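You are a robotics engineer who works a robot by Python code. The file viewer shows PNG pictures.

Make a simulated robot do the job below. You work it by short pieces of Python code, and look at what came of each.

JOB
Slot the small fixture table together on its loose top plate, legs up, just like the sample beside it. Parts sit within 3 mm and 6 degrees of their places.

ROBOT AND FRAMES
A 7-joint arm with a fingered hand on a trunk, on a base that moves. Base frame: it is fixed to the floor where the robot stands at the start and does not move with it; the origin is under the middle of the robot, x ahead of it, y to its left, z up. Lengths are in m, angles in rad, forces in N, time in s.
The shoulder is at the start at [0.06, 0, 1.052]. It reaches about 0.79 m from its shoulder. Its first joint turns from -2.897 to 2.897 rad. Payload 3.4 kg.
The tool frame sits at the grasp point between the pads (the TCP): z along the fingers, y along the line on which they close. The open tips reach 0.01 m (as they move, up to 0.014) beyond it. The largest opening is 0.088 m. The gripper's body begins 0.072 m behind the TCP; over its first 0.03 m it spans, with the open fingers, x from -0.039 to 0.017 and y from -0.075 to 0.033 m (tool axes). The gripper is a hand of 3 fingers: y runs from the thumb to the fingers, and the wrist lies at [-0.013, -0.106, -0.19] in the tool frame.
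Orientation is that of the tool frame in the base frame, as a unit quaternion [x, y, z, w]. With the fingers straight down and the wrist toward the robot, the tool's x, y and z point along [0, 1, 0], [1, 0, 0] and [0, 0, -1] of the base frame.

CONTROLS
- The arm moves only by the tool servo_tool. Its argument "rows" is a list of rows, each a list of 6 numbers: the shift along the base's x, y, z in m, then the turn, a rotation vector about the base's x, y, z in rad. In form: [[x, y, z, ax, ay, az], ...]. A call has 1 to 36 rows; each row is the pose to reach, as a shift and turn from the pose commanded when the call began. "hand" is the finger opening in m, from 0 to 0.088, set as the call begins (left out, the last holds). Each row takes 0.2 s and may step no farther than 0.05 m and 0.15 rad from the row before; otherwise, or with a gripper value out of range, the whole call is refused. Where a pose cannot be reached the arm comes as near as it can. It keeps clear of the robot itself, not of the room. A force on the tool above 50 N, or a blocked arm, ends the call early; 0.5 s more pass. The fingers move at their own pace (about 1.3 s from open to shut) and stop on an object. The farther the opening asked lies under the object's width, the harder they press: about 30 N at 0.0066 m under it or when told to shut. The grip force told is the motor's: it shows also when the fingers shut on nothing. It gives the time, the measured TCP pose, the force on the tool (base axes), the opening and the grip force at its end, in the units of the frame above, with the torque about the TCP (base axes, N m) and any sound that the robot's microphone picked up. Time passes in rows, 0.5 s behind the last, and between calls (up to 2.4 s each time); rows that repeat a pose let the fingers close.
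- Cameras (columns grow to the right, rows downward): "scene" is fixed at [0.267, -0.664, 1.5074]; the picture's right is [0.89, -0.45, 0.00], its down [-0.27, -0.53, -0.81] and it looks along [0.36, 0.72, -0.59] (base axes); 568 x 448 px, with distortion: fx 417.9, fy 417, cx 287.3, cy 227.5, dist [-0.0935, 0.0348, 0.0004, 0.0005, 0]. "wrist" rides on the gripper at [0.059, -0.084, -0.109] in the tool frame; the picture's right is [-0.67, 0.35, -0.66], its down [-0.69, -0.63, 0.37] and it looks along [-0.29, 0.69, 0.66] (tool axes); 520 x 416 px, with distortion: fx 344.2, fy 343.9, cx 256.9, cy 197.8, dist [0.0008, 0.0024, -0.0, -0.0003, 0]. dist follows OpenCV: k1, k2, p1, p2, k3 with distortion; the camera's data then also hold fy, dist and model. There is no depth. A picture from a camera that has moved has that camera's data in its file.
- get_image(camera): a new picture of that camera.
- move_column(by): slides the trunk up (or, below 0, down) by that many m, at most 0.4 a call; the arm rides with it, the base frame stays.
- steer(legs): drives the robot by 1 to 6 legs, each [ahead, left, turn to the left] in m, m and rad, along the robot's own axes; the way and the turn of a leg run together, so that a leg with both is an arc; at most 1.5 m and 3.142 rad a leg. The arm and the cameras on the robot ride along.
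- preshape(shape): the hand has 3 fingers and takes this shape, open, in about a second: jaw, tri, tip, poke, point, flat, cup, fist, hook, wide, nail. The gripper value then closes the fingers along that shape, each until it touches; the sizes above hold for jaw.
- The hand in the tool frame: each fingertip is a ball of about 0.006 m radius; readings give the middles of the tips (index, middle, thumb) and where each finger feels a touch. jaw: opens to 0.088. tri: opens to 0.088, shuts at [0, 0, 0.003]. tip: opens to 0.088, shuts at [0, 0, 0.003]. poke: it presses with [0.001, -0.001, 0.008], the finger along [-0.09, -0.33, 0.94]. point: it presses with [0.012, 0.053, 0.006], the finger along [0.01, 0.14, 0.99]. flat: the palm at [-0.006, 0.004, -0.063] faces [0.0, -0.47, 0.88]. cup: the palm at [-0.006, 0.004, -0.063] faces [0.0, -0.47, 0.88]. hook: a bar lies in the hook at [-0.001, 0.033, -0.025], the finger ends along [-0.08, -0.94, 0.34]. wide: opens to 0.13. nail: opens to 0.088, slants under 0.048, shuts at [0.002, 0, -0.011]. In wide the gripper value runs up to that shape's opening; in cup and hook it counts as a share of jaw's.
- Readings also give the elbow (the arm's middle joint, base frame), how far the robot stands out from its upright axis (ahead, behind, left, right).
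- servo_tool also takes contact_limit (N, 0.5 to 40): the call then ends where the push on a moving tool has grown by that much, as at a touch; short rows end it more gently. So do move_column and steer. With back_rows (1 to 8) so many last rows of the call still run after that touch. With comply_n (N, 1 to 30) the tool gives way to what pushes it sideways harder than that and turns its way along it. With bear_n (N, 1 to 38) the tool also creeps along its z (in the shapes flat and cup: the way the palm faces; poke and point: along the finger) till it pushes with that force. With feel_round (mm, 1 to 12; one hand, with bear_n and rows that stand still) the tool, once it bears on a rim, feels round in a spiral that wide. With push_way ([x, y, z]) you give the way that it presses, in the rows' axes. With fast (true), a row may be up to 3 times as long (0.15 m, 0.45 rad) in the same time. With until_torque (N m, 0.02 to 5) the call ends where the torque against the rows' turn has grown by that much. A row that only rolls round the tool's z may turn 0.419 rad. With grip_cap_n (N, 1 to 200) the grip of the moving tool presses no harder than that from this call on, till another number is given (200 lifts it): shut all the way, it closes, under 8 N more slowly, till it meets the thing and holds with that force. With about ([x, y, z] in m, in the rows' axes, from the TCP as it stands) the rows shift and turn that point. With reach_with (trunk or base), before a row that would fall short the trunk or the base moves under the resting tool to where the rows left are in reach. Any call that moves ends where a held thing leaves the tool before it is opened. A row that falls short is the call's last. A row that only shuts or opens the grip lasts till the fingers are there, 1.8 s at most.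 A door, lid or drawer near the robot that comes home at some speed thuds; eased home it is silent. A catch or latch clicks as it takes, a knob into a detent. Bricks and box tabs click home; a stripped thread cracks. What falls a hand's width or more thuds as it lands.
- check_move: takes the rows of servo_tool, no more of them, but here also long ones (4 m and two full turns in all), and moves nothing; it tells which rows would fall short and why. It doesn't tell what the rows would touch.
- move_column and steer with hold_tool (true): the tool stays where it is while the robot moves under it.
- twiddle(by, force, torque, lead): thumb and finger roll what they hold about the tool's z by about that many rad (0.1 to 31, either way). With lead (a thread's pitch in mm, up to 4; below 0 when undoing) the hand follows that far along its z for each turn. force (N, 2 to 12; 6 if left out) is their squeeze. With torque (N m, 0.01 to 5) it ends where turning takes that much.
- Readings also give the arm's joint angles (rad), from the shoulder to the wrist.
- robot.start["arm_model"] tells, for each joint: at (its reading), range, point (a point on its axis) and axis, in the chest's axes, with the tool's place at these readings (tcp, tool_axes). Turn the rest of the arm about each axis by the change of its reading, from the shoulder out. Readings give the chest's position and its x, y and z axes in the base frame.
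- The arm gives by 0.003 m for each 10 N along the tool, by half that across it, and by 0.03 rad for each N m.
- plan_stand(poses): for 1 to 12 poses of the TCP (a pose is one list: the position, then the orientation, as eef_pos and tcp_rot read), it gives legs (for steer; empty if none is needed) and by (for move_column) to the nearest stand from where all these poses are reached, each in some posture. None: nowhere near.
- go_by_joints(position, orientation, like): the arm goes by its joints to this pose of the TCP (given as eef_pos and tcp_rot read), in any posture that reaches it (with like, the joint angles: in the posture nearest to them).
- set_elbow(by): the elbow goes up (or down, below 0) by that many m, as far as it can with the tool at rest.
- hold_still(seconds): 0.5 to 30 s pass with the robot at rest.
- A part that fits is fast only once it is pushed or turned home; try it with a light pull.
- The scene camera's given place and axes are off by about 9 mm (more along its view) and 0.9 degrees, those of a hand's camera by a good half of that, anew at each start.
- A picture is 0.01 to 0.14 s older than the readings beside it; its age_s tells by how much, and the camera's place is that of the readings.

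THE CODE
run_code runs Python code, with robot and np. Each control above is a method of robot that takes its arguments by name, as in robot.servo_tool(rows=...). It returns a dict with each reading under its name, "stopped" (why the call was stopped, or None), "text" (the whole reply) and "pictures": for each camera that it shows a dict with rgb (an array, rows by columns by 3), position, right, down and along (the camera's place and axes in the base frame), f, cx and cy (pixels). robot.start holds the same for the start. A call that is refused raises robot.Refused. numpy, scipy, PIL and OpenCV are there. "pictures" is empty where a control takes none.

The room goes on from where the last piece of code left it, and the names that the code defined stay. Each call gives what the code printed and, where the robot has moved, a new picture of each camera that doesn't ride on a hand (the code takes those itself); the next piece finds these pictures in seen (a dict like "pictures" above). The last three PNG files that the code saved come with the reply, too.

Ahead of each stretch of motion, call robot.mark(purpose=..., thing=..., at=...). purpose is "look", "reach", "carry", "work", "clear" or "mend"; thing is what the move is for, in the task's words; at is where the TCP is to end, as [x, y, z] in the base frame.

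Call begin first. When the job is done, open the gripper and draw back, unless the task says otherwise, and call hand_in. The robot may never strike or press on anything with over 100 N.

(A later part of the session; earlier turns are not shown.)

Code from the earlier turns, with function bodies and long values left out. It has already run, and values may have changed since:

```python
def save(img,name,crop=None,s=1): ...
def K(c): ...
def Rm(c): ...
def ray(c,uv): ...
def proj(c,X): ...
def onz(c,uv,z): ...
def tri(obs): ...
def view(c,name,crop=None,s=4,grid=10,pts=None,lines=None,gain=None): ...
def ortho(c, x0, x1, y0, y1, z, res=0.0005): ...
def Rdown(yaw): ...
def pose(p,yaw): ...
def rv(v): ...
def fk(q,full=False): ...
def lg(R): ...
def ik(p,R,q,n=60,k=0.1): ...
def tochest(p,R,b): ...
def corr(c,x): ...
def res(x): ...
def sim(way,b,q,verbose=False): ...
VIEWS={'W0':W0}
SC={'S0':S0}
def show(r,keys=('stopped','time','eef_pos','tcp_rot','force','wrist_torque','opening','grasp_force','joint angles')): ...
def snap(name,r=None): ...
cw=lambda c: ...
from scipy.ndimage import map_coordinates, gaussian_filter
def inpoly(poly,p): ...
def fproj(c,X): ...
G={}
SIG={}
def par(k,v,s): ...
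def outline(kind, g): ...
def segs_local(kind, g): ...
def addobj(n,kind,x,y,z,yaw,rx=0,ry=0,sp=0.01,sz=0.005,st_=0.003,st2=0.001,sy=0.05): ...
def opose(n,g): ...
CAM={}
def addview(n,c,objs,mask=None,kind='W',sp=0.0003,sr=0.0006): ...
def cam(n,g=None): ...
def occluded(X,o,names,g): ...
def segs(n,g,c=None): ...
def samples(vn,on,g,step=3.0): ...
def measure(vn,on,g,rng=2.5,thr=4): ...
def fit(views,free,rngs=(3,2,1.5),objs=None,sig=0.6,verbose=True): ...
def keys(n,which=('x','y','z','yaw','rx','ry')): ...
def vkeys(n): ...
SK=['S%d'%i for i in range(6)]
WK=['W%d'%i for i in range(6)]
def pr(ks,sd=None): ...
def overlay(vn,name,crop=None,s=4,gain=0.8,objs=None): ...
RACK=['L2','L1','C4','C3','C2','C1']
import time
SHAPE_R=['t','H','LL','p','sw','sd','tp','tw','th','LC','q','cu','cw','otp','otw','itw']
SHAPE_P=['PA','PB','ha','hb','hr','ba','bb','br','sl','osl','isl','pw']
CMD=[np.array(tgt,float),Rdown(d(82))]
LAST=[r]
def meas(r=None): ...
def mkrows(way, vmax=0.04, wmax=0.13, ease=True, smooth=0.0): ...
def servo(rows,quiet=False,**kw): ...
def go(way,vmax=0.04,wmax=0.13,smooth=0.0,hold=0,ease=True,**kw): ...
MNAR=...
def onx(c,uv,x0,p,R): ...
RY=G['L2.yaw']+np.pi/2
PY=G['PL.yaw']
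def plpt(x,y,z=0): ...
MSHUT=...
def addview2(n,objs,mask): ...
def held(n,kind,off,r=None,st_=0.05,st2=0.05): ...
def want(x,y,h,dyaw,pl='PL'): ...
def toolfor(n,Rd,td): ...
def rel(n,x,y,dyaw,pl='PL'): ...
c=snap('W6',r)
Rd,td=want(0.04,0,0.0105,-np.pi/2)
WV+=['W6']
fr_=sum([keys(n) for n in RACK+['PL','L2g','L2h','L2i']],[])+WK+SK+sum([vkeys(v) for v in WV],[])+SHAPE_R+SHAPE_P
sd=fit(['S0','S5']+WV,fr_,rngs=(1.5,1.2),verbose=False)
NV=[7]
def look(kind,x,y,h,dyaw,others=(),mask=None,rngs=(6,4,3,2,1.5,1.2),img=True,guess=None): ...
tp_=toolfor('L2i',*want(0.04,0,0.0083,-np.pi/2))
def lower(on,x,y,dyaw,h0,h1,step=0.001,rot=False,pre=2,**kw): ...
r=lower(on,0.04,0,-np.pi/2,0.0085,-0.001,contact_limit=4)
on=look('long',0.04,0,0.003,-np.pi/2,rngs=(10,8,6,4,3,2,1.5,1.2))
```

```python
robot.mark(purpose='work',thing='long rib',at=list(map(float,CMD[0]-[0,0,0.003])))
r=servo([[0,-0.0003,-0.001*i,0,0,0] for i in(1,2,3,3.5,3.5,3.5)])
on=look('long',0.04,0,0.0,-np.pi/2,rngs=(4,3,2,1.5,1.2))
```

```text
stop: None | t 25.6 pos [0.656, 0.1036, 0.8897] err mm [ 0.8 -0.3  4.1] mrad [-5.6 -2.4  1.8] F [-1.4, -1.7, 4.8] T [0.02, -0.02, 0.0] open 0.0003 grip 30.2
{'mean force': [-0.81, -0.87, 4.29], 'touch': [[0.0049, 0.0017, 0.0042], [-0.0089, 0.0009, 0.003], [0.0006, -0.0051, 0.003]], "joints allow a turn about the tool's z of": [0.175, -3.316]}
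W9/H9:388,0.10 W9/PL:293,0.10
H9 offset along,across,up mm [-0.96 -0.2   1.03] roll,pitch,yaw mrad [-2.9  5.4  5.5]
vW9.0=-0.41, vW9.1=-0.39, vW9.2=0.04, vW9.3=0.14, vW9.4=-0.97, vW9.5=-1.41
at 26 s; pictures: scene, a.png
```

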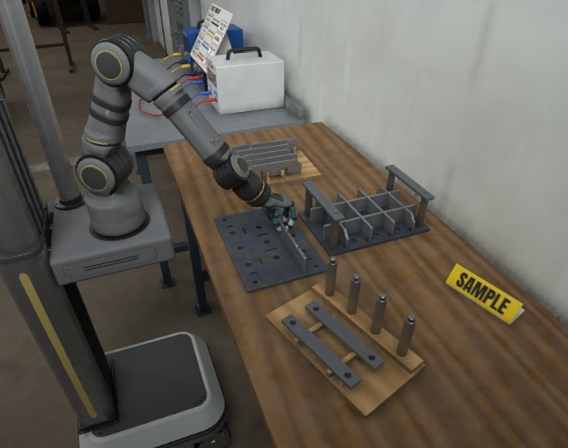

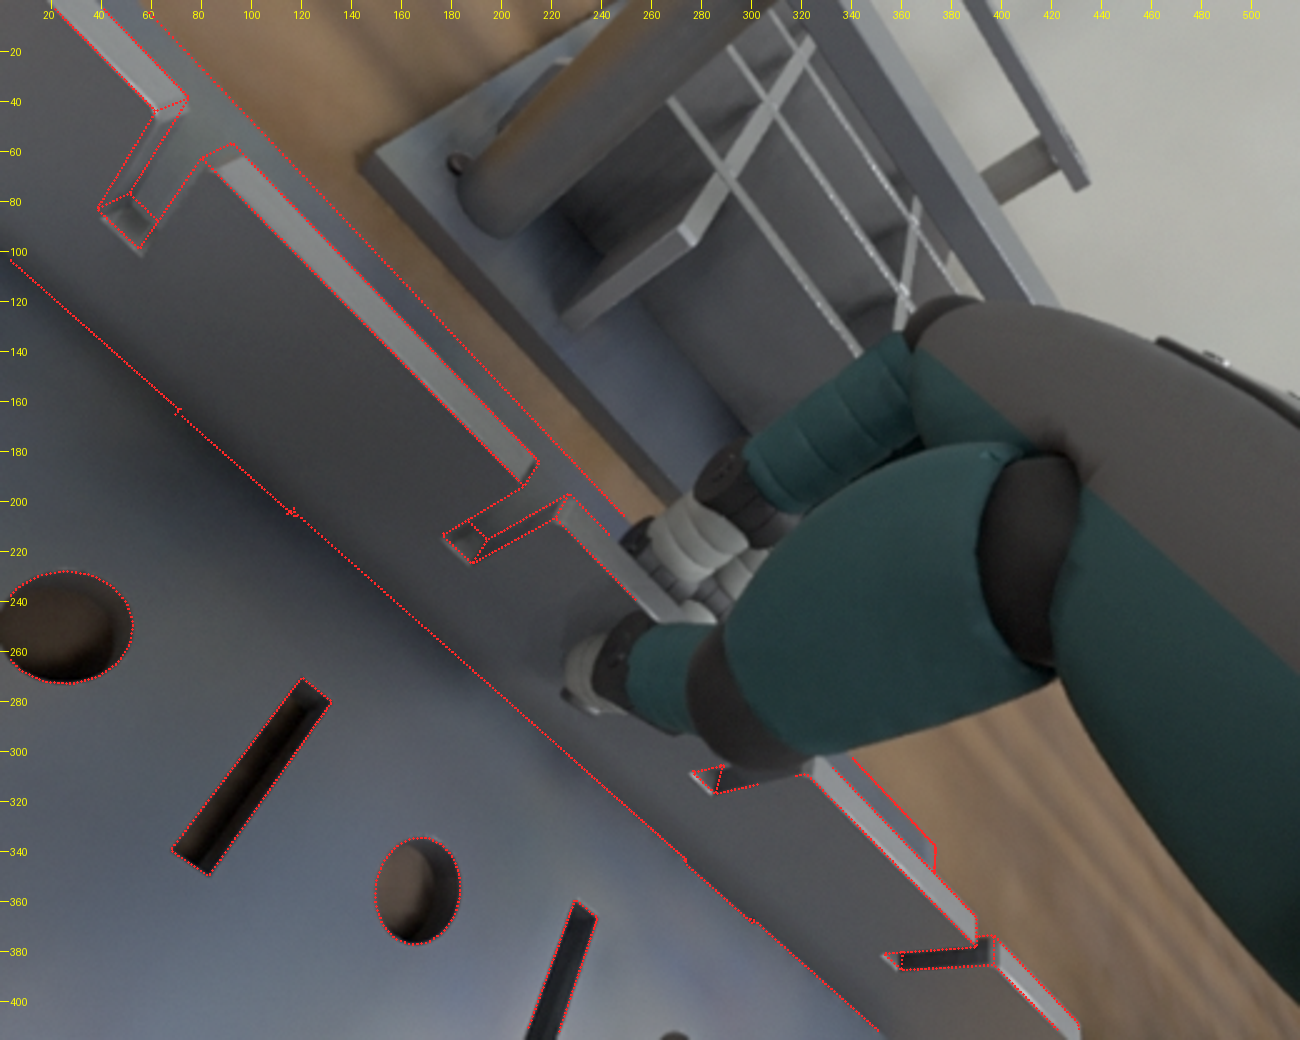

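```python
view(VIEWS['W9'],'a.png',(0,0,240,250),5,gain=0.6)
view(VIEWS['W9'],'b.png',(240,290,440,416),6,gain=0.6)
for k in('x','y','z','yaw','rx','ry'):G['H9.'+k]=G['H8.'+k]
G['H9.z']-=0.001
fit(['W9'],keys('H9')+vkeys('W9'),rngs=(4,3,3,2,2,1.5,1.2));rel('H9',0.04,0,-np.pi/2)
overlay('W9','c.png',(0,0,240,250),5,gain=0.6)
```

```text
W9/H9:400,0.12 W9/PL:294,0.10
H9 offset along,across,up mm [-0.4   0.27  0.47] roll,pitch,yaw mrad [-5.5  2.4  2.3]
at 26 s; pictures: a.png, b.png, c.png
```

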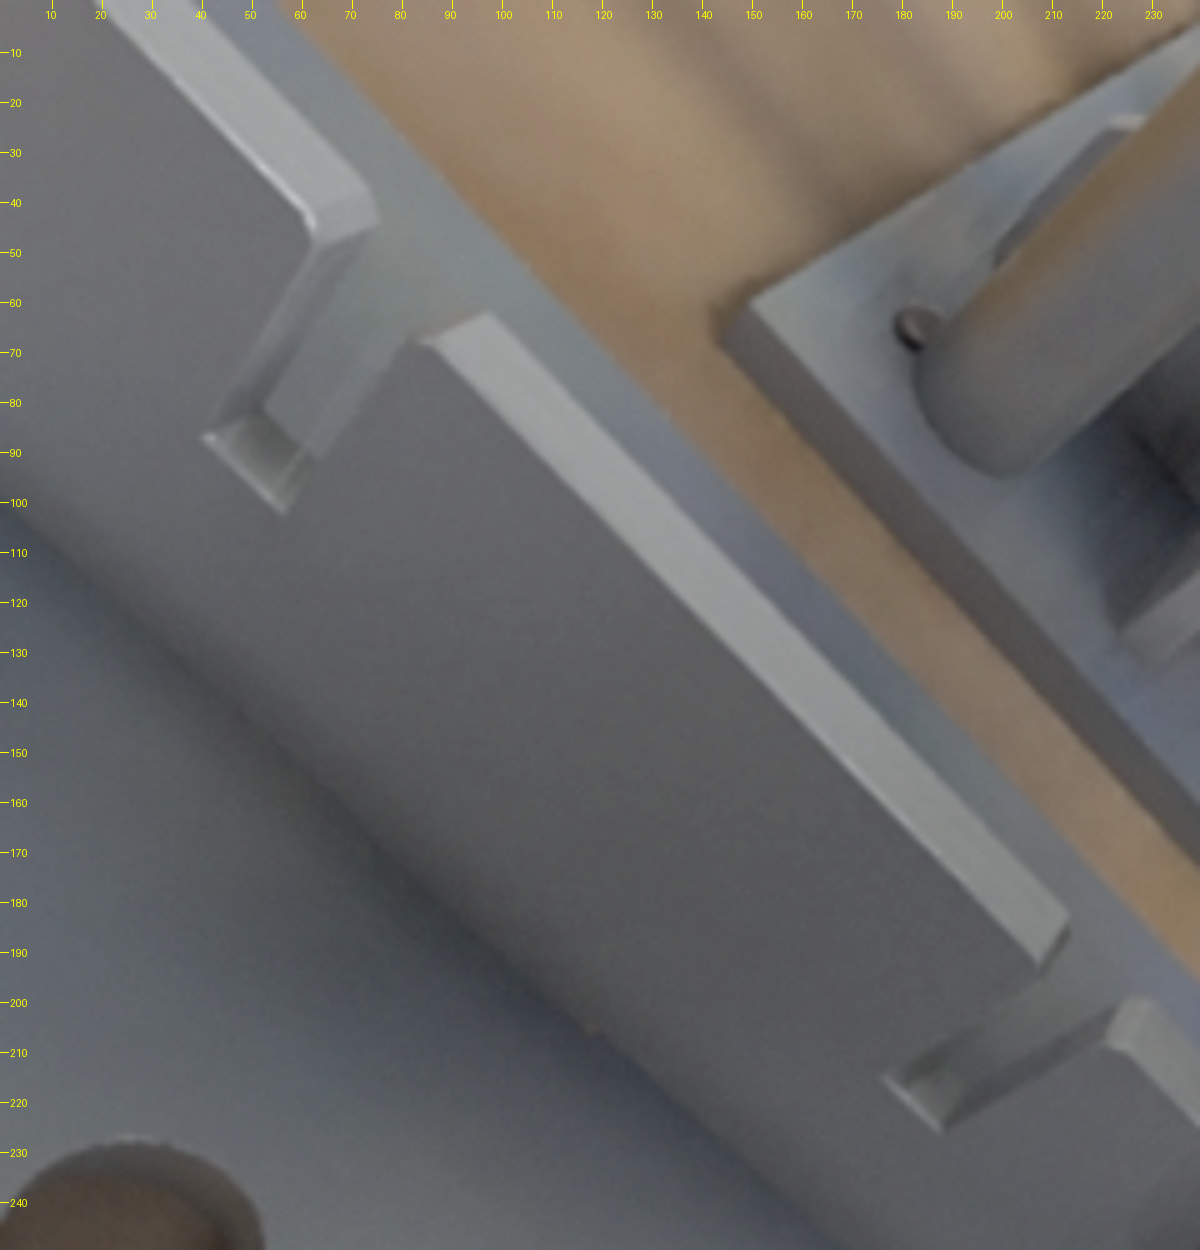

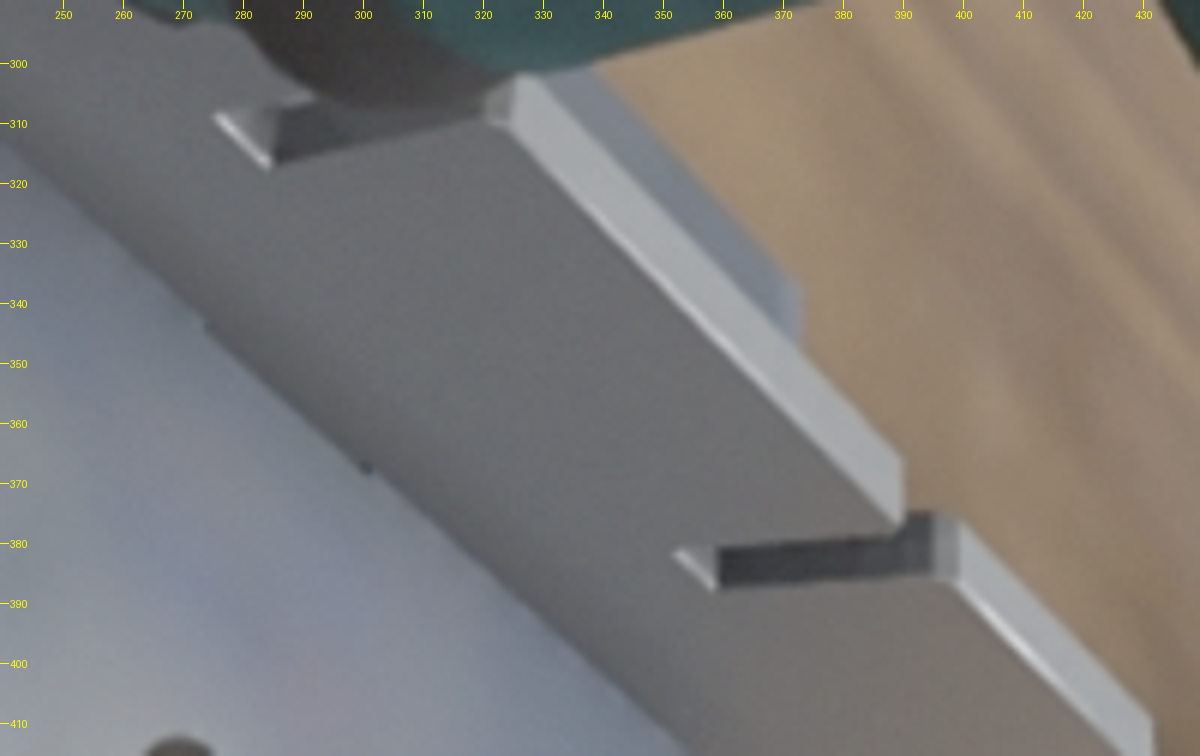

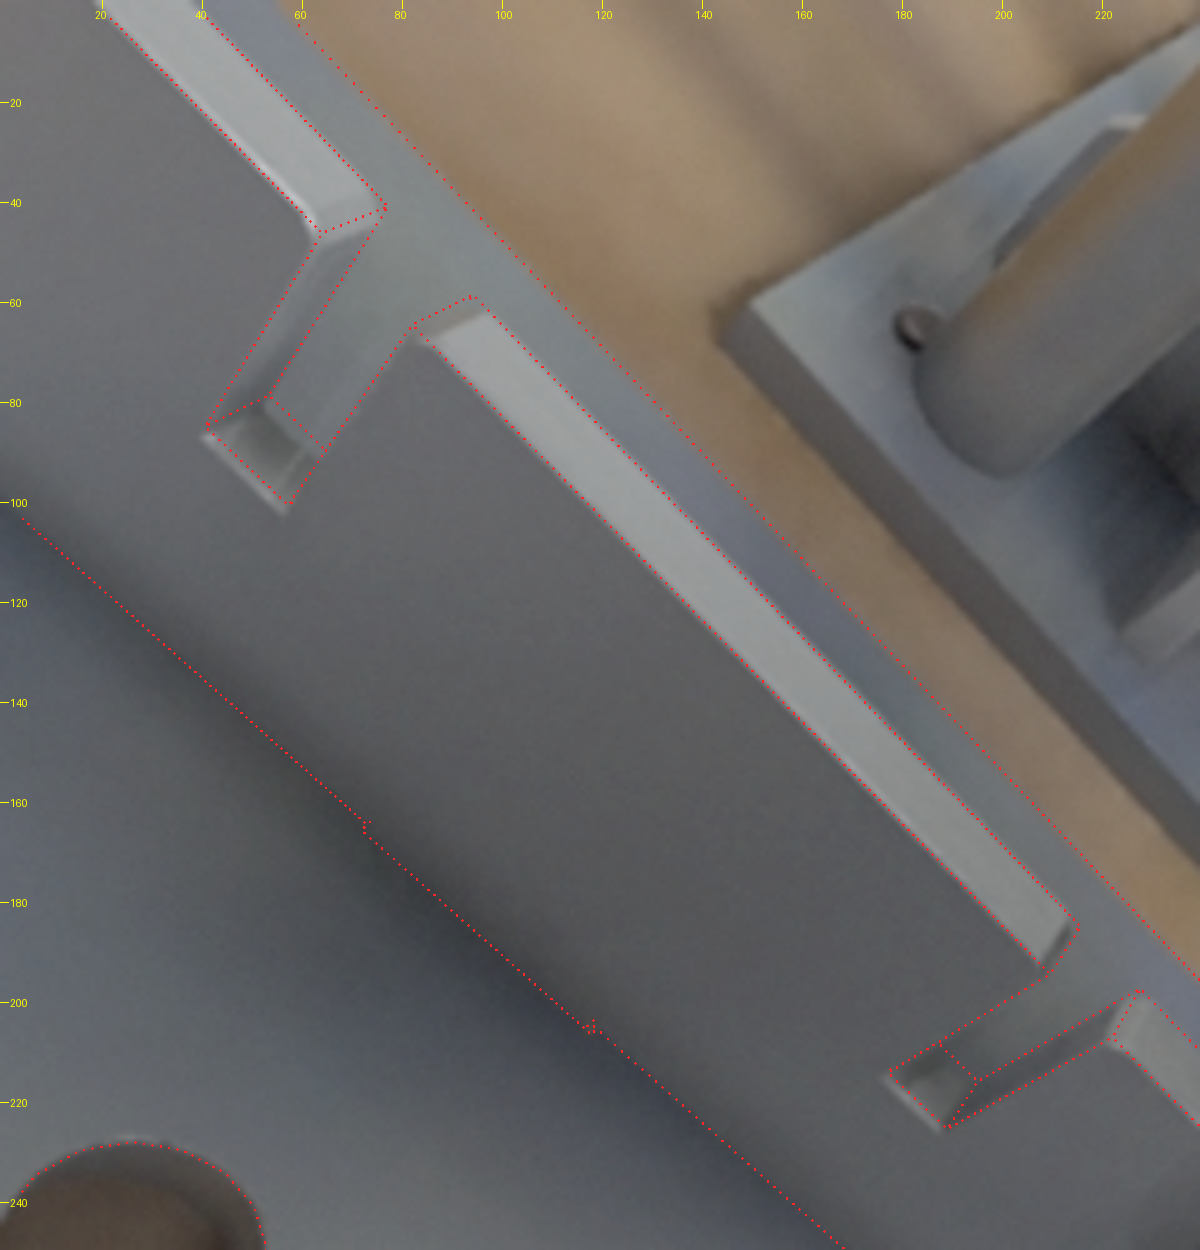

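```python
# better outline: chamfered slot mouths
par('mc',0.0012,0.0005)
def outline(kind,g):
    H=g['H'];s=g['sw']/2;m=g['mc']
    tab=lambda c,w_:[(c-w_/2,0),(c-w_/2,-g['th']),(c+w_/2,-g['th']),(c+w_/2,0)]
    if kind=='long':
        L=g['LL']/2;P_=[(-L,0)]+tab(-g['tp'],g['tw'])+tab(g['tp'],g['tw'])+[(L,0),(L,H)]
        for c in np.array([1.5,.5,-.5,-1.5])*g['p']:P_+=[(c+s+m,H),(c+s,H-m),(c+s,H-g['sd']),(c-s,H-g['sd']),(c-s,H-m),(c-s-m,H)]
        P_+=[(-L,H)]
    else:
        L=g['LC']/2
        sl=lambda c:[(c-s-m,0),(c-s,m),(c-s,g['sd2']),(c+s,g['sd2']),(c+s,m),(c+s+m,0)]
        if kind=='outer':
            P_=[(-L,0)]+tab(-g['otp'],g['otw'])+sl(-g['q'])+sl(g['q'])+tab(g['otp'],g['otw'])+[(L,0),(L,H-g['cw']),(L-g['cu'],H),(-L+g['cu'],H),(-L,H-g['cw'])]
        else:
            P_=[(-L,0)]+sl(-g['q'])+tab(0,g['itw'])+sl(g['q'])+[(L,0),(L,H),(-L,H)]
    return np.array(P_)
par('sd2',0.022,0.002);SHAPE_R+=['mc','sd2'];G['sd']=0.022
def Rgrip(yaw,tilt=0.06): return Rdown(yaw)@rv([-tilt,0,0])
print(Rgrip(PY)[:,2],CMD[1][:,2])
def release(thing,up=0.055,hand=0.018,wait=2):
    robot.mark(purpose='clear',thing=thing,at=list(map(float,CMD[0]+[0,0,up])))
    rows=[[0,0,0.001,0,0,0]]+[[0,0,0.002,0,0,0]]*(wait-1)+[[0,0,z,0,0,0] for z in(0.008,0.022,0.04,up)]
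    return servo(rows,hand=hand)
def ribgrip(n,z=0.9035,du=0.0005,dv=0.0012):
    R,t=opose(n,G);p=t+R@np.array([du,dv,0]);p[2]=z;return p
r=release('long rib')
SC['S9']=robot.get_image(camera='scene')['pictures']['scene']
gp=ribgrip('L1');Rg=Rgrip(G['L1.yaw']+np.pi/2)
way=[([0.665,0.20,0.99],Rgrip(0.8*PY+0.2*RY)),(gp+[-0.02,-0.06,0.075],Rg),(gp+[0,0,0.05],Rg),(gp+[0,0,0.03],Rg)]
rows=mkrows(way,0.04,0.13,True,0.03)
last=rows[-1];rows+=[[last[0],last[1],last[2]-z]+last[3:] for z in(0.008,0.016,0.024,0.03)]
print(len(rows),robot.check_move(rows=rows)['text'])
```

```text
[ 0.05970574 -0.00555943 -0.99820054] [ 0.07242542 -0.05077032 -0.99608079]
stop: None | t 27.4 pos [0.6552, 0.1028, 0.9422] err mm [ 0.  -1.1  1.6] mrad [-5.4  0.5  1.7] F [0.2, -0.2, 0.2] T [-0.01, -0.01, -0.01] open 0.0199 grip 0.0
{"joints allow a turn about the tool's z of": [0.175, -3.316]}
21 every row is in reach
fingertips at the last pose, as now bent (base frame): [[0.788, 0.555, 0.902], [0.802, 0.553, 0.902], [0.789, 0.524, 0.901]]
at 27 s; pictures: scene
```

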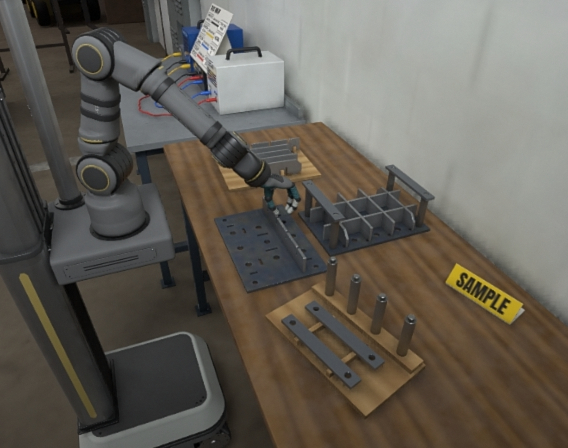

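```python
def pickrib(n,way0,others,thing,du=0.0005,dv=0.0012):
    gp=ribgrip(n,du=du,dv=dv);Rg=Rgrip(G[n+'.yaw']+np.pi/2)
    robot.mark(purpose='reach',thing=thing,at=list(map(float,gp)))
    r=go(way0+[(gp+[-0.01,-0.04,0.07],Rg),(gp+[0,0,0.05],Rg),(gp+[0,0,0.03],Rg)],0.04,0.13,0.03,hand=0.018)
    v='W%d'%NV[0];NV[0]+=1;snap(v,r);addview2(v,[n]+others,MNAR+MSHUT)
    fit([v],vkeys(v),rngs=(6,4,3,2,1.5));pr(vkeys(v))
    e=(cam(v)['position']-CAM[v]['c']['position']);overlay(v,'b.png',(0,0,520,416),2.5)
    x=np.array([G[k] for k in vkeys(v)])
    if np.abs(x[3:]).max()>0.003: print('off');return None
    go([(gp,Rg)],0.012)
    r=servo([[0]*6]*2,hand=0.0);return r
r=pickrib('L1',[([0.665,0.20,0.99],Rgrip(0.8*PY+0.2*RY))],['C4'],'long rib')
print(r['fingertips'])
c=snap('G1',r);view(c,'a.png',None,2.5,grid=20,gain=0.8)
```

```text
stop: None | t 31.1 pos [0.7898, 0.5399, 0.9337] err mm [-1.2  0.4  0.2] mrad [ 0.5  4.2 -1.9] F [-0.7, 0.8, -0.8] T [0.03, -0.03, -0.01] open 0.0199 grip 0.0
{"joints allow a turn about the tool's z of": [2.793, -0.524]}
W10/L1:440,0.17 W10/C4:310,0.11
vW10.0=-1.05, vW10.1=0.16, vW10.2=0.98, vW10.3=-0.15, vW10.4=-0.59, vW10.5=1.01
stop: None | t 32.5 pos [0.7904, 0.5402, 0.9027] err mm [-0.6  0.7 -0.8] mrad [ 0.3  2.2 -2. ] F [0.3, 0.1, 0.8] T [0.02, -0.01, 0.0] open 0.0199 grip 0.0
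{"joints allow a turn about the tool's z of": [2.793, -0.524]}
stop: None | t 34.6 pos [0.7921, 0.5398, 0.9019] err mm [ 1.1  0.3 -1.6] mrad [-1.7  2.4 -4. ] F [1.1, -0.8, -0.9] T [-0.01, 0.01, -0.01] open 0.0024 grip 30.4
{'mean force': [0.16, -0.37, -0.19], 'touch': [[0.0056, 0.0008, 0.0015], [-0.0071, 0.0003, 0.0027], [-0.0006, -0.0054, 0.0012]], "joints allow a turn about the tool's z of": [2.793, -0.524]}
[[0.0062, 0.0027, 0.0029], [-0.0067, 0.0042, 0.0026], [-0.0006, -0.0087, 0.0019]]
at 35 s; pictures: scene, b.png, a.png
```

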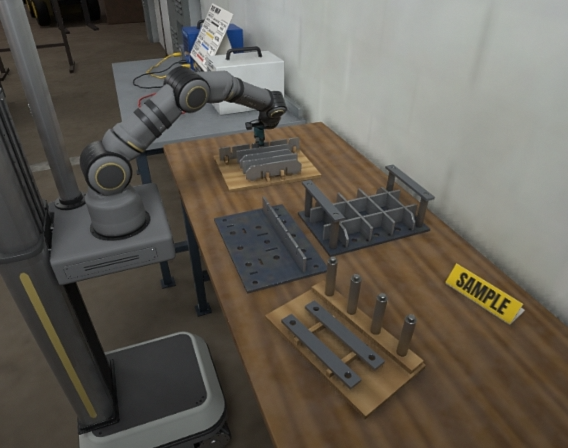

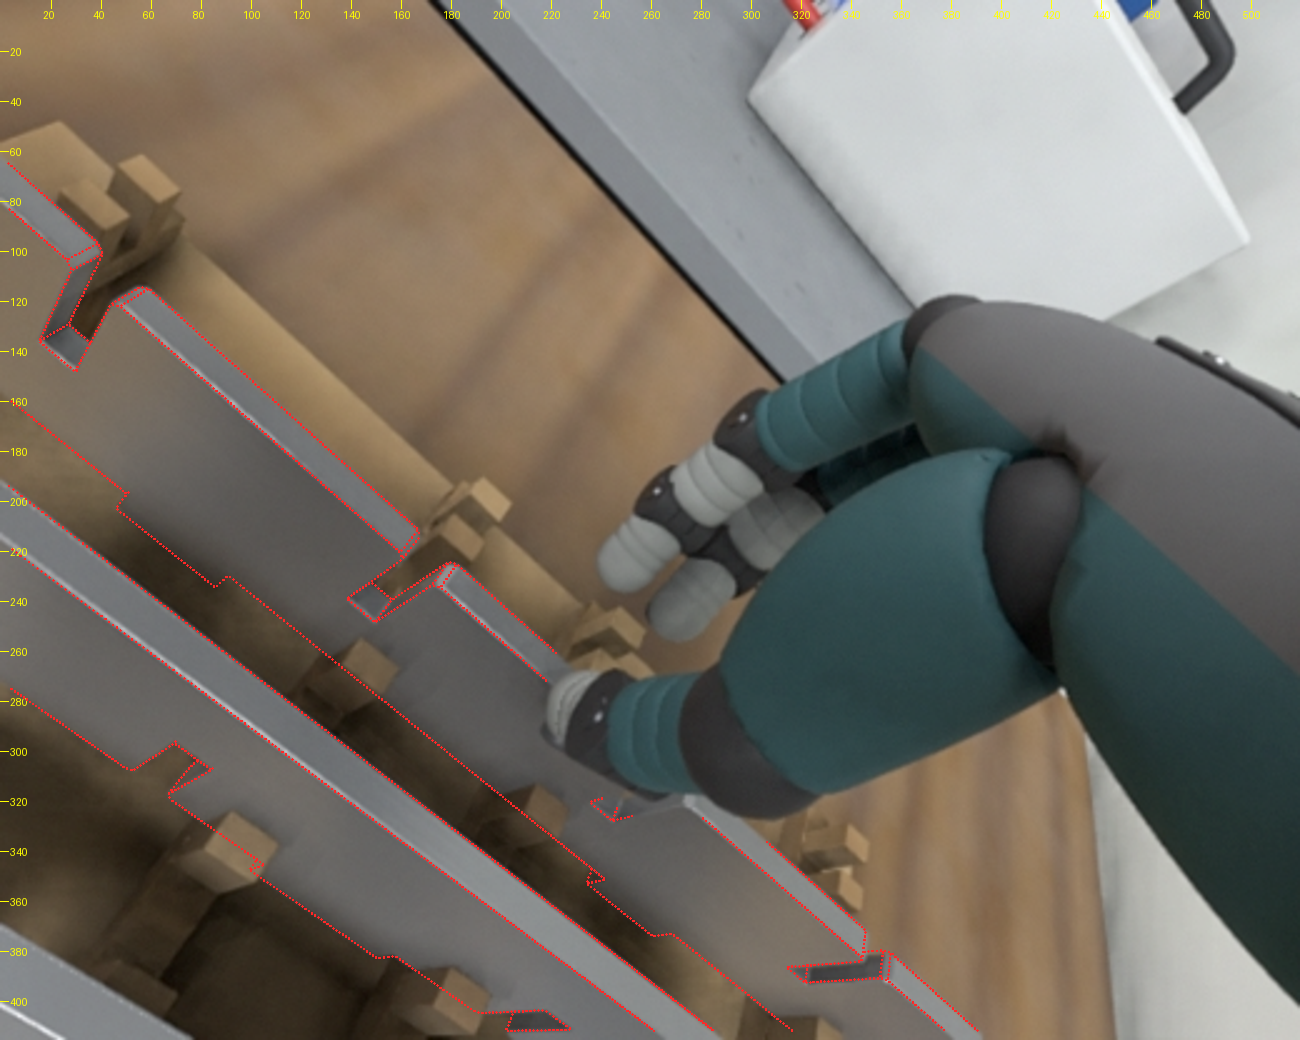

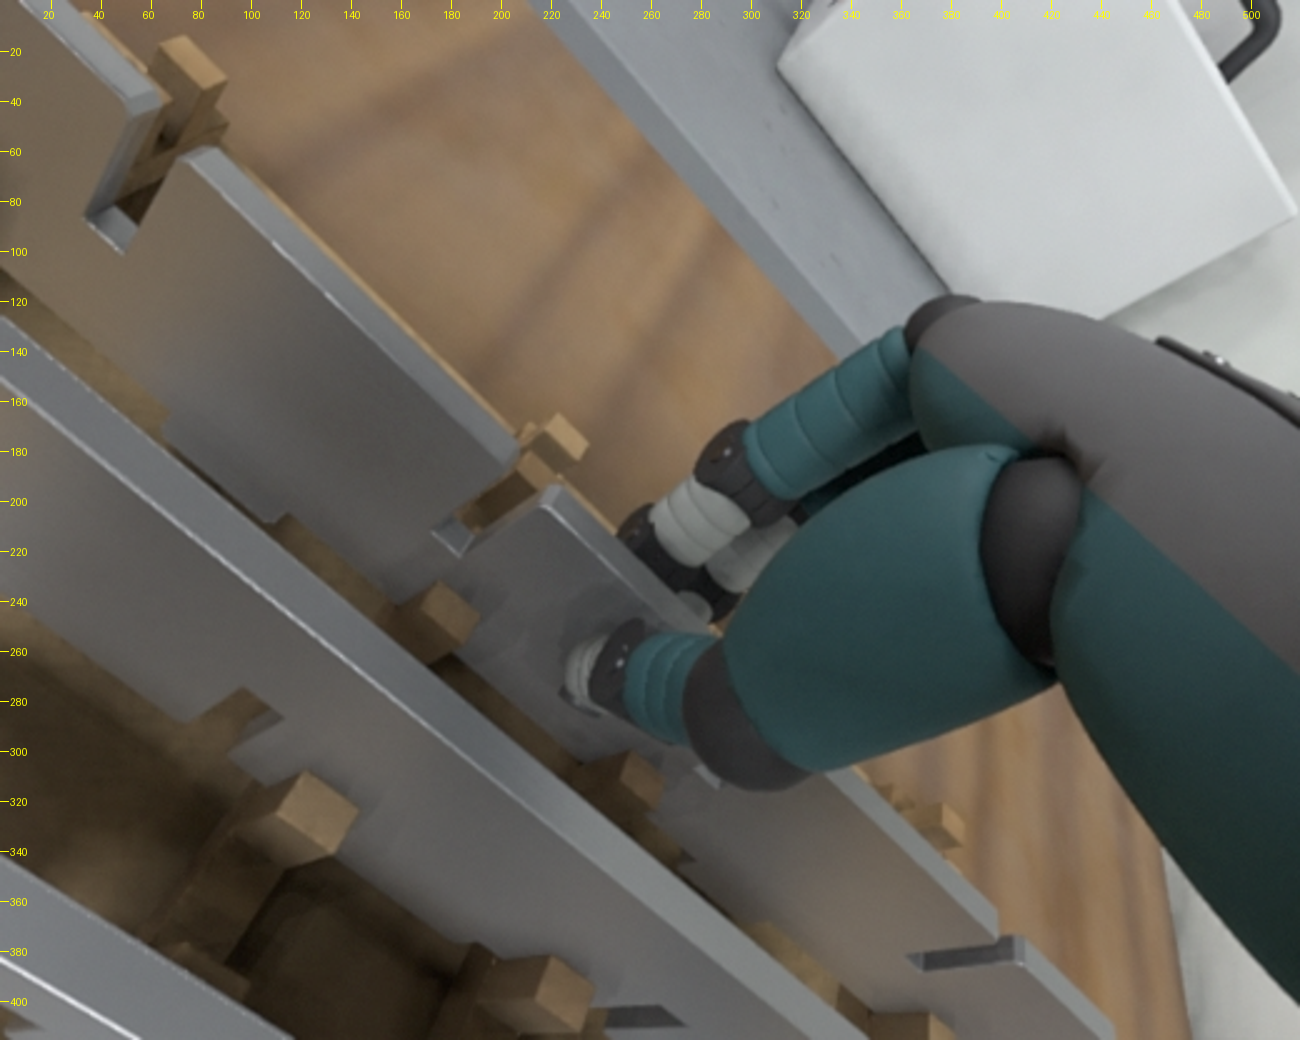

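```python
addobj('A1','long',*want(0.04,0,0,-np.pi/2)[1],G['PL.yaw']-np.pi/2,st_=0.03,st2=0.001,sp=0.0005,sz=0.0003,sy=0.003)
PY=G['PL.yaw']
hov=plpt(-0.04+0.0015,0,0.031+0.018)
way=[(CMD[0]+[0,0,0.09],CMD[1]),([0.63,0.32,1.01],Rgrip(0.35*RY+0.65*PY)),(hov+[0.003,0.03,0.075],Rgrip(PY)),(hov+[0,0,0.03],Rgrip(PY)),(hov,Rgrip(PY))]
rows=mkrows(way,0.03,0.10,True,0.04);ck=robot.check_move(rows=rows)['text'];print(len(rows),ck)
if ck.startswith('every'):
    robot.mark(purpose='carry',thing='long rib',at=list(map(float,plpt(-0.04,0,0.030))))
    r=servo(rows+[rows[-1]]*2)
    print(r['joint angles'])
    on=look('long',-0.04,0,0.018,-np.pi/2,others=['A1'],rngs=(12,10,8,6,4,3,2,1.5,1.2))
```

```text
24 every row is in reach
fingertips at the last pose, as now bent (base frame): [[0.579, 0.115, 0.905], [0.579, 0.102, 0.906], [0.567, 0.111, 0.906]]
stop: None | t 40.8 pos [0.5753, 0.1085, 0.9087] err mm [-0.1 -1.3  0.6] mrad [ 2.5 -2.4  3.4] F [-0.2, -0.2, -5.3] T [0.0, 0.0, 0.02] open 0.0 grip 30.2
{'mean force': [0.19, -0.19, -5.71], 'touch': [[0.006, 0.0014, 0.0025], [-0.0098, -0.0006, 0.0017], [0.0017, -0.0052, 0.002]], "joints allow a turn about the tool's z of": [0.349, -3.491]}
[0.342, -0.005, -0.428, 2.471, 1.326, 0.482, -1.932]
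W11/H11:152,0.50 W11/PL:198,0.26 W11/A1:264,0.37
H11 offset along,across,up mm [-1.78 -4.57 17.57] roll,pitch,yaw mrad [-91.3  10.2 -69.8]
vW11.0=1.35, vW11.1=-0.54, vW11.2=-0.01, vW11.3=0.16, vW11.4=1.23, vW11.5=-0.59
at 41 s; pictures: scene, a.png
```

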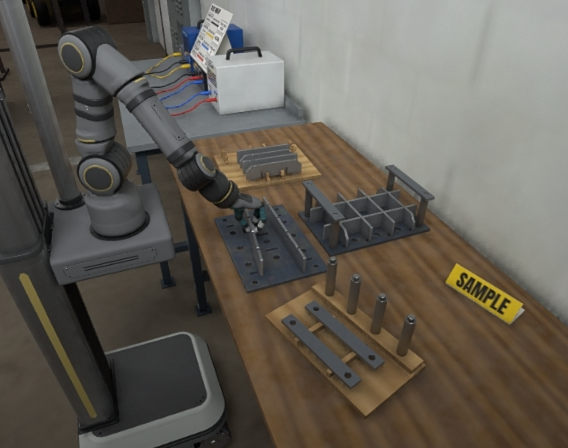

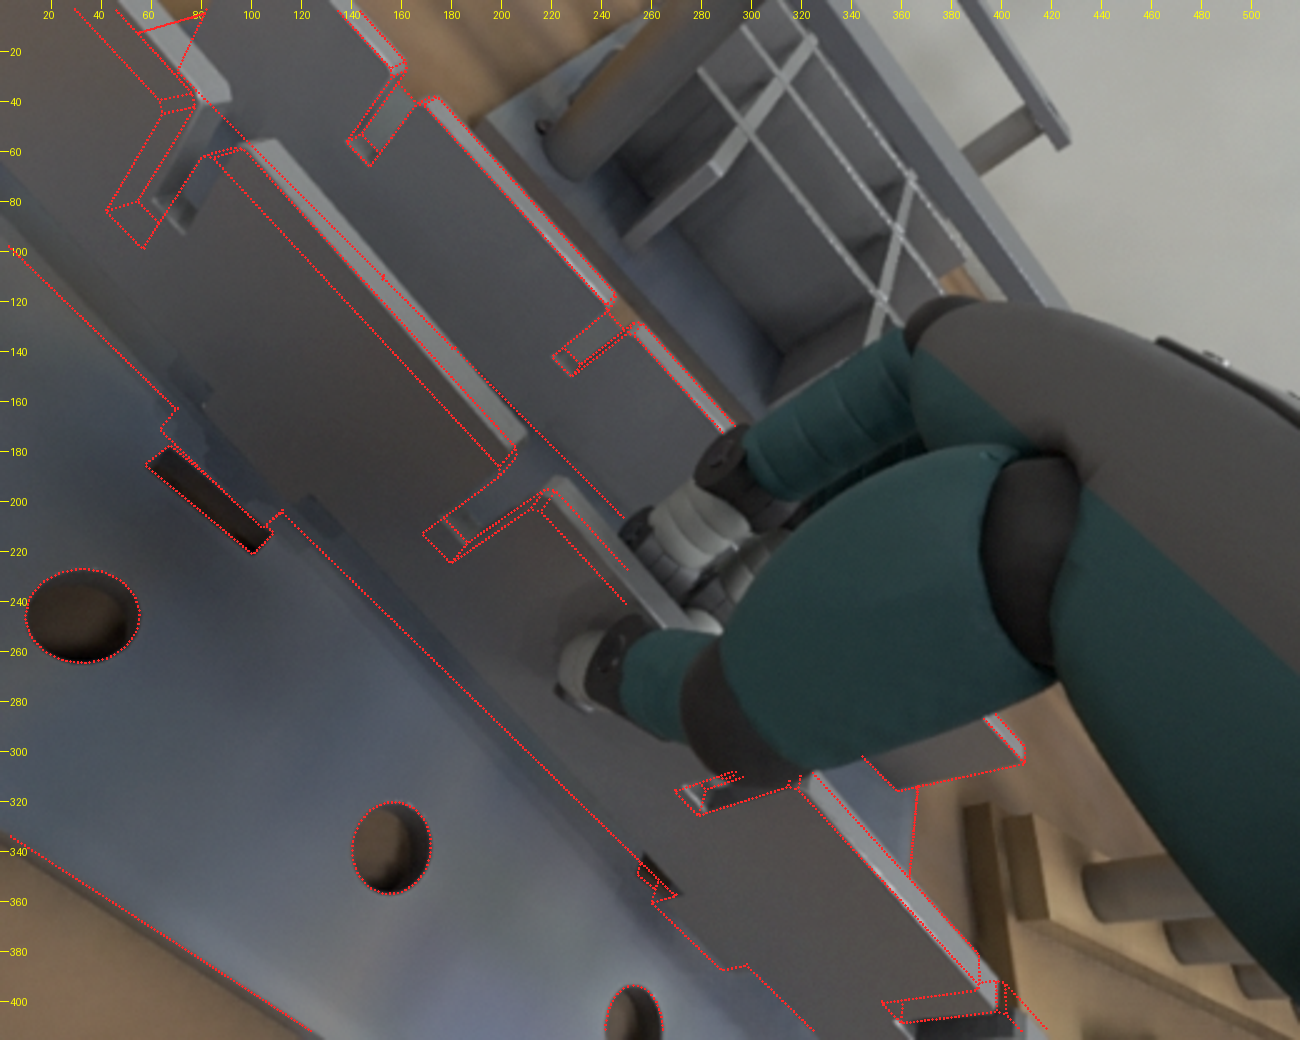

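```python
from scipy.optimize import minimize
def grads(vn,s):
    im=gaussian_filter(CAM[vn]['c']['rgb'].astype(float),(s,s,0));gy,gx=np.gradient(im,axis=(0,1));return gx,gy
def search(vn,on,piv,ranges=(0.2,0.12,0.2),N=1500,dp=0.002,seed=0):
    # random search of the held part's turn about the grip point piv
    rs=np.random.RandomState(seed);g0=dict(G);R0,t0=opose(on,G);c=cam(vn)
    keep=CAM[vn]['objs'];CAM[vn]['objs']=[on]
    idx,fr,_,_=samples(vn,on,G,step=5);CAM[vn]['objs']=keep
    A,Bq=segs(on,G,c);X=((A[idx]+(Bq-A)[idx]*fr[:,None])-t0)@R0;Tn=(Bq-A)[idx]@R0;Tn/=np.linalg.norm(Tn,axis=1,keepdims=True)
    pl=R0.T@(piv-t0)
    def ps(x):
        R=R0@rv(x[:3]);return R,piv+R0@x[3:]-R@pl
    def score(x,gx,gy):
        R,t=ps(x);Y=X@R.T+t;uv=fproj(c,Y);tn=fproj(c,Y+Tn@R.T*0.001)-uv;tn/=np.linalg.norm(tn,axis=1,keepdims=True)+1e-9
        u=np.clip(uv[:,0],0,gx.shape[1]-1).round().astype(int);v=np.clip(uv[:,1],0,gx.shape[0]-1).round().astype(int)
        ins=(uv[:,0]>0)&(uv[:,0]<gx.shape[1]-1)&(uv[:,1]>0)&(uv[:,1]<gx.shape[0]-1)
        e=np.linalg.norm(-gx[v,u]*tn[:,1:2]+gy[v,u]*tn[:,0:1],axis=1);return (np.sqrt(e)*ins).mean()
    sc=np.r_[ranges,dp,dp,dp]
    pop=(rs.rand(N,6)*2-1)*sc
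    for s,sp_ in((4,0.15),(3,0.1),(2,0.05),(1.5,0.03),(1,0.015),(1,0.008)):
        gx,gy=grads(vn,s);v=np.array([score(x,gx,gy) for x in pop]);o=np.argsort(-v)[:25];best=pop[o]
        pop=np.r_[best,np.repeat(best,24,0)+rs.randn(600,6)*sc*sp_*np.r_[1,1,1,2,2,2]]
    R,t=ps(best[0]);setpose(on,R,t)
def setpose(on,R,t):
    yaw=np.arctan2(R[1,0],R[0,0])
    for i in range(4):
        a=lg(rv([0,0,-yaw])@R);yaw+=a[2]
    for k,v in zip(('x','y','z','yaw','rx','ry'),(*t,yaw,a[0],a[1])):G[on+'.'+k]=v;SIG[on+'.'+k]=(v,SIG[on+'.'+k][1])
def refit(n,on,x,y,h,dyaw,rngs=(4,3,2,1.5,1.2),img=True,**kw):
    Rd,td=want(x,y,h,dyaw);setpose(on,Rd,td)
    search(n,on,CMD[0]+CMD[1]@np.array([0,-0.002,0.002]),**kw)
    fit([n],keys(on)+vkeys(n),rngs=rngs);rel(on,x,y,dyaw);pr(vkeys(n))
    if img:overlay(n,'a.png',(0,0,520,416),2.5)
t0=time.time();refit('W11','H11',-0.04,0,0.018,-np.pi/2);print(time.time()-t0)
```

```text
W11/H11:398,0.15 W11/PL:208,0.26 W11/A1:256,0.35
H11 offset along,across,up mm [-1.09 -1.14 19.11] roll,pitch,yaw mrad [ -34.7  -16.1 -135.1]
vW11.0=1.41, vW11.1=-0.56, vW11.2=-0.02, vW11.3=0.18, vW11.4=1.22, vW11.5=-0.60
4.794004201889038
at 41 s; pictures: a.png
```

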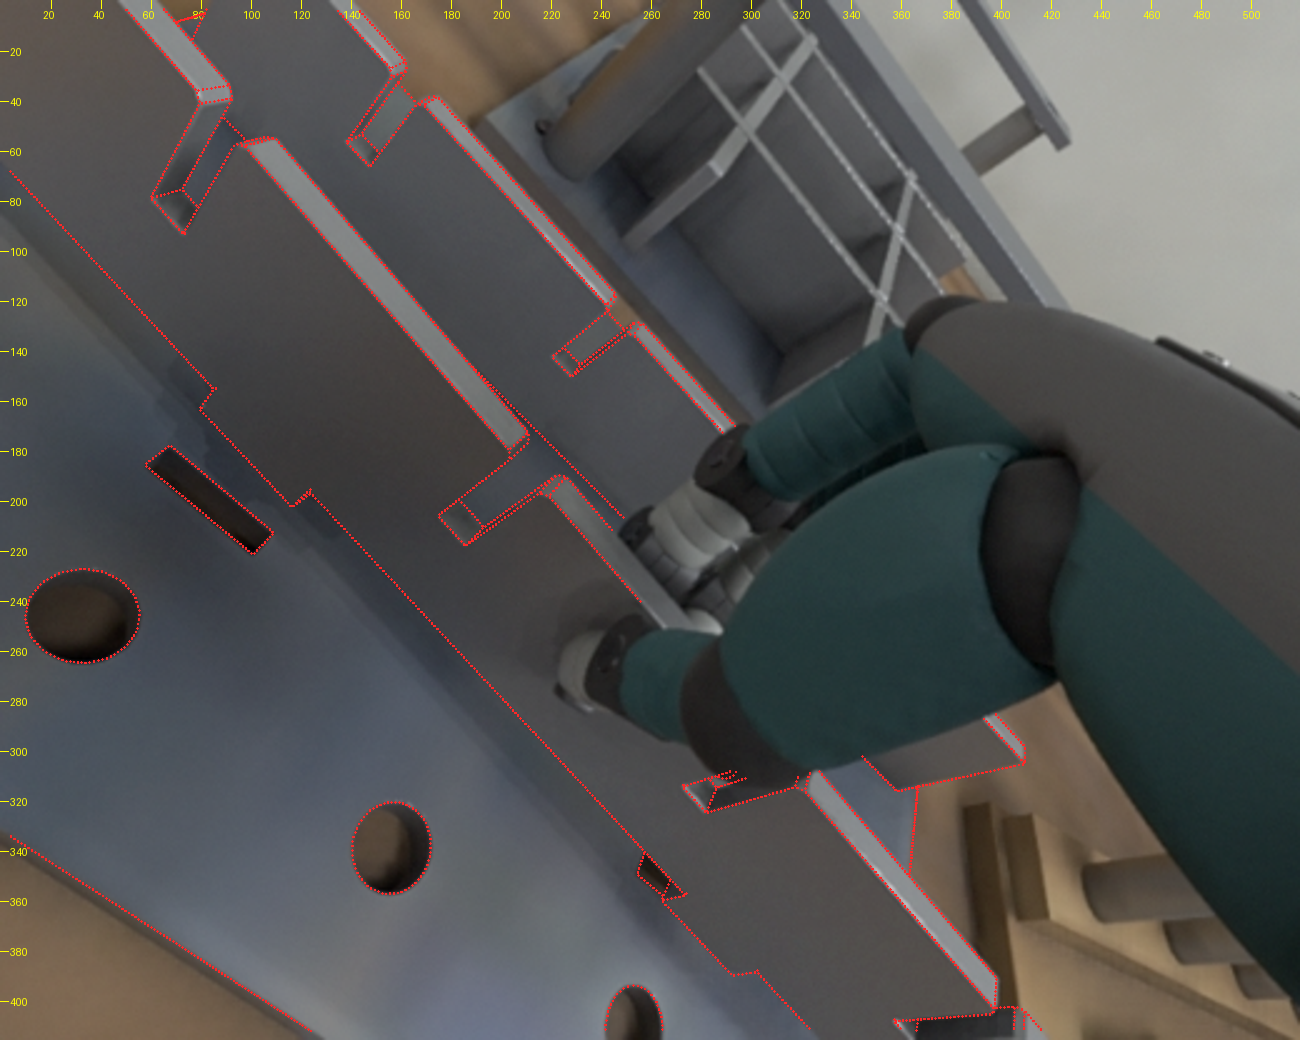

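```python
def look(kind,x,y,h,dyaw,others=(),mask=None,rngs=(4,3,2,1.5,1.2),img=True,init=None,free=(),**kw):
    n='W%d'%NV[0];on='H%d'%NV[0];NV[0]+=1
    snap(n,LAST[0])
    Rd,td=want(x,y,h,dyaw)
    addobj(on,kind,*td,G['PL.yaw']+dyaw,st_=0.05,st2=0.05,sp=0.005)
    addview2(n,[on,'PL']+list(others),MSHUT if mask is None else mask)
    if init: setpose(on,*opose(init,G))
    search(n,on,CMD[0]+CMD[1]@np.array([0,-0.002,0.002]),**kw)
    fit([n],keys(on)+vkeys(n)+list(free),rngs=rngs)
    rel(on,x,y,dyaw);pr(vkeys(n)+list(free))
    if img:overlay(n,'a.png',(0,0,520,416),2.5)
    return on
on=look('long',-0.04,0,0.018,-np.pi/2,others=['A1'],free=keys('A1'),img=False)
rel('A1',0.04,0,-np.pi/2)
```

```text
W12/H12:405,0.14 W12/PL:209,0.16 W12/A1:257,0.29
H12 offset along,across,up mm [-1.19 -1.23 19.51] roll,pitch,yaw mrad [ -34.4  -15.6 -134.4]
vW12.0=0.81, vW12.1=-0.45, vW12.2=-0.05, vW12.3=0.36, vW12.4=1.13, vW12.5=-0.97, A1.x=653.96, A1.y=103.02, A1.z=859.44, A1.yaw=-1662.48, A1.rx=3.28, A1.ry=0.35
A1 offset along,across,up mm [-0.35  0.35  0.32] roll,pitch,yaw mrad [ 3.3  0.3 -0.6]
at 41 s; pictures: none, as the robot has not moved
```

```python
tp_=toolfor(on,*want(-0.04,0,0.0098,-np.pi/2))
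r=go([tp_],0.004,0.022,hold=2);print(r['joint angles'])
on=look('long',-0.04,0,0.0095,-np.pi/2,others=['A1'],ranges=(0.08,0.05,0.12))
```

```text
stop: None | t 43.1 pos [0.5763, 0.1076, 0.8985] err mm [ 0.6 -0.9  0. ] mrad [ 0.3  3.1 -1.8] F [0.4, 0.1, -5.7] T [-0.02, -0.04, 0.02] open 0.0011 grip 30.7
{'mean force': [0.75, 0.0, -5.65], 'touch': [[0.0049, -0.001, 0.0027], [-0.0089, 0.001, 0.0013], [0.0005, -0.006, 0.0018]], "joints allow a turn about the tool's z of": [0.349, -3.316]}
[0.38, 0.094, -0.456, 2.426, 1.368, 0.644, -2.108]
W13/H13:564,0.12 W13/PL:222,0.13 W13/A1:265,0.28
H13 offset along,across,up mm [ 1.8   0.39 10.06] roll,pitch,yaw mrad [ -5.1 -12.1 153.6]
vW13.0=-0.11, vW13.1=-0.03, vW13.2=-0.03, vW13.3=0.01, vW13.4=-0.22, vW13.5=0.66
at 43 s; pictures: scene, a.png
```

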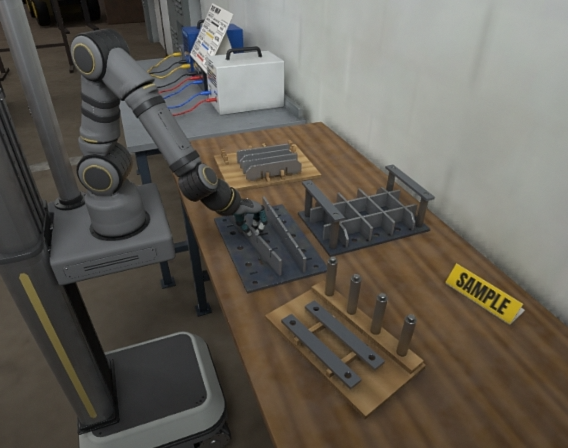

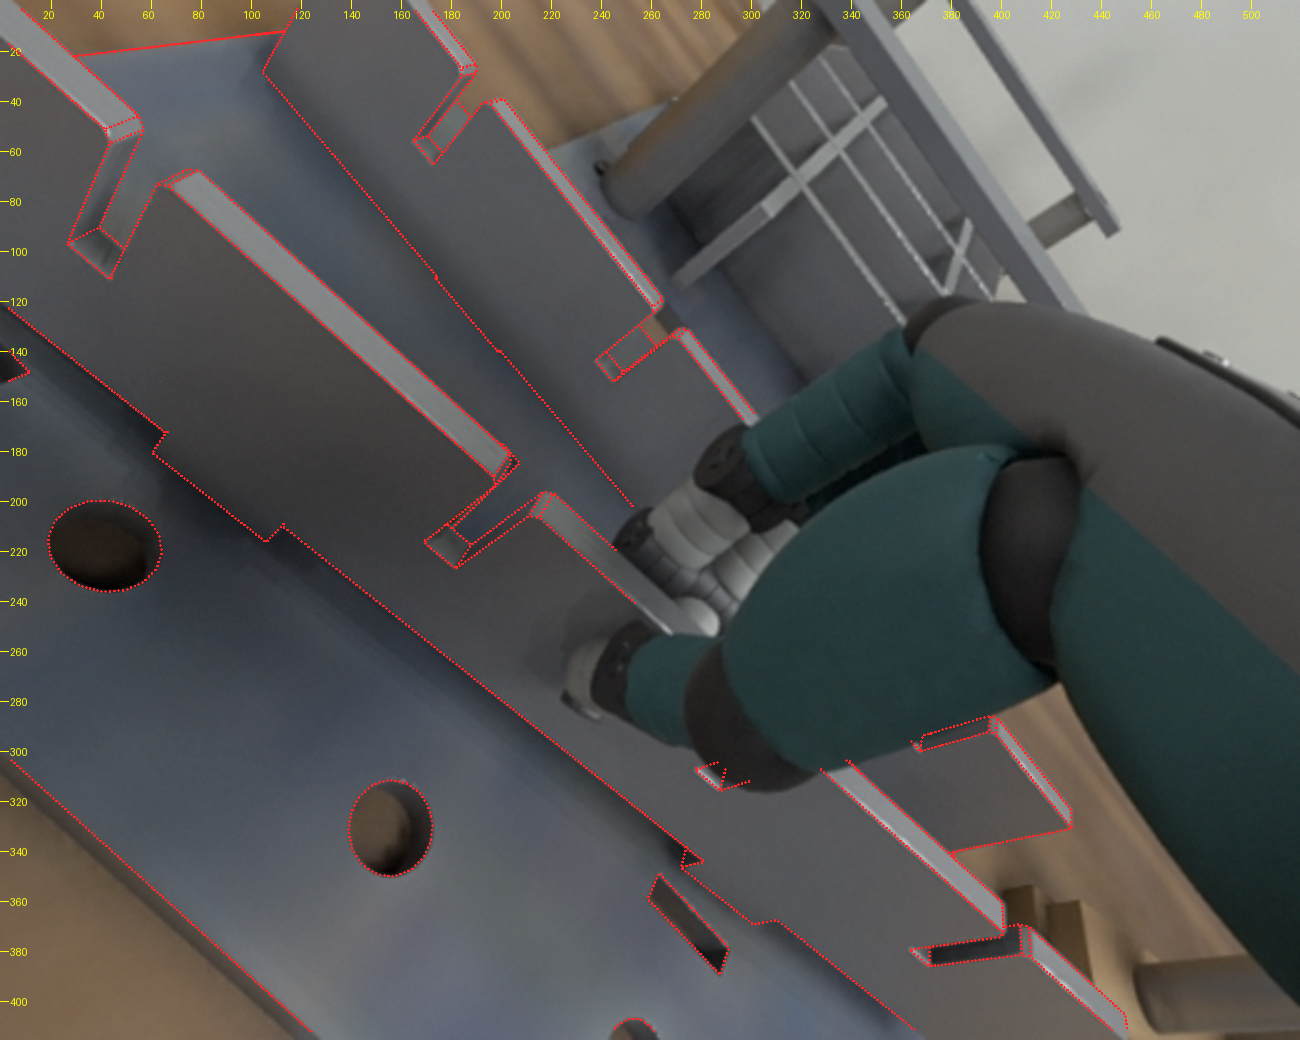

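```python
for i in range(4):
    r=robot.hold_still(seconds=0.5);LAST[0]=r
    print(r['time'],r['fingertips'],r['opening'],r['grasp_force'])
    on=look('long',-0.04,0,0.0095,-np.pi/2,others=['A1'],ranges=(0.05,0.05,0.2),init=on,img=(i==3))
```

```text
43.6 [[0.0053, 0.0035, 0.0032], [-0.0094, 0.0041, 0.0029], [-0.0005, -0.0098, 0.0018]] 0.0011 29.8
W14/H14:556,0.12 W14/PL:220,0.13 W14/A1:261,0.25
H14 offset along,across,up mm [ 1.32  0.43 10.03] roll,pitch,yaw mrad [ -6.   -1.9 153.3]
vW14.0=-0.23, vW14.1=-0.02, vW14.2=0.21, vW14.3=0.05, vW14.4=-0.22, vW14.5=0.74
44.1 [[0.0053, 0.0035, 0.0032], [-0.0094, 0.0041, 0.0029], [-0.0005, -0.0098, 0.0018]] 0.0011 29.9
W15/H15:557,0.12 W15/PL:218,0.13 W15/A1:266,0.26
H15 offset along,across,up mm [ 1.13  0.39 10.07] roll,pitch,yaw mrad [ -6.2   4.4 153.5]
vW15.0=-0.22, vW15.1=-0.03, vW15.2=0.20, vW15.3=0.05, vW15.4=-0.25, vW15.5=0.71
44.6 [[0.0053, 0.0035, 0.0032], [-0.0094, 0.0041, 0.0029], [-0.0005, -0.0098, 0.0018]] 0.0011 30.0
W16/H16:556,0.12 W16/PL:216,0.14 W16/A1:266,0.27
H16 offset along,across,up mm [ 1.07  0.39 10.06] roll,pitch,yaw mrad [ -6.4   6.8 154. ]
vW16.0=-0.20, vW16.1=-0.03, vW16.2=0.23, vW16.3=0.05, vW16.4=-0.25, vW16.5=0.72
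45.1 [[0.0053, 0.0035, 0.0032], [-0.0094, 0.0041, 0.0029], [-0.0005, -0.0098, 0.0018]] 0.0011 29.6
W17/H17:553,0.12 W17/PL:216,0.14 W17/A1:259,0.26
H17 offset along,across,up mm [ 1.08  0.38 10.08] roll,pitch,yaw mrad [ -6.3   6.5 154.1]
vW17.0=-0.18, vW17.1=-0.03, vW17.2=0.19, vW17.3=0.05, vW17.4=-0.26, vW17.5=0.71
at 45 s; pictures: scene, a.png
```

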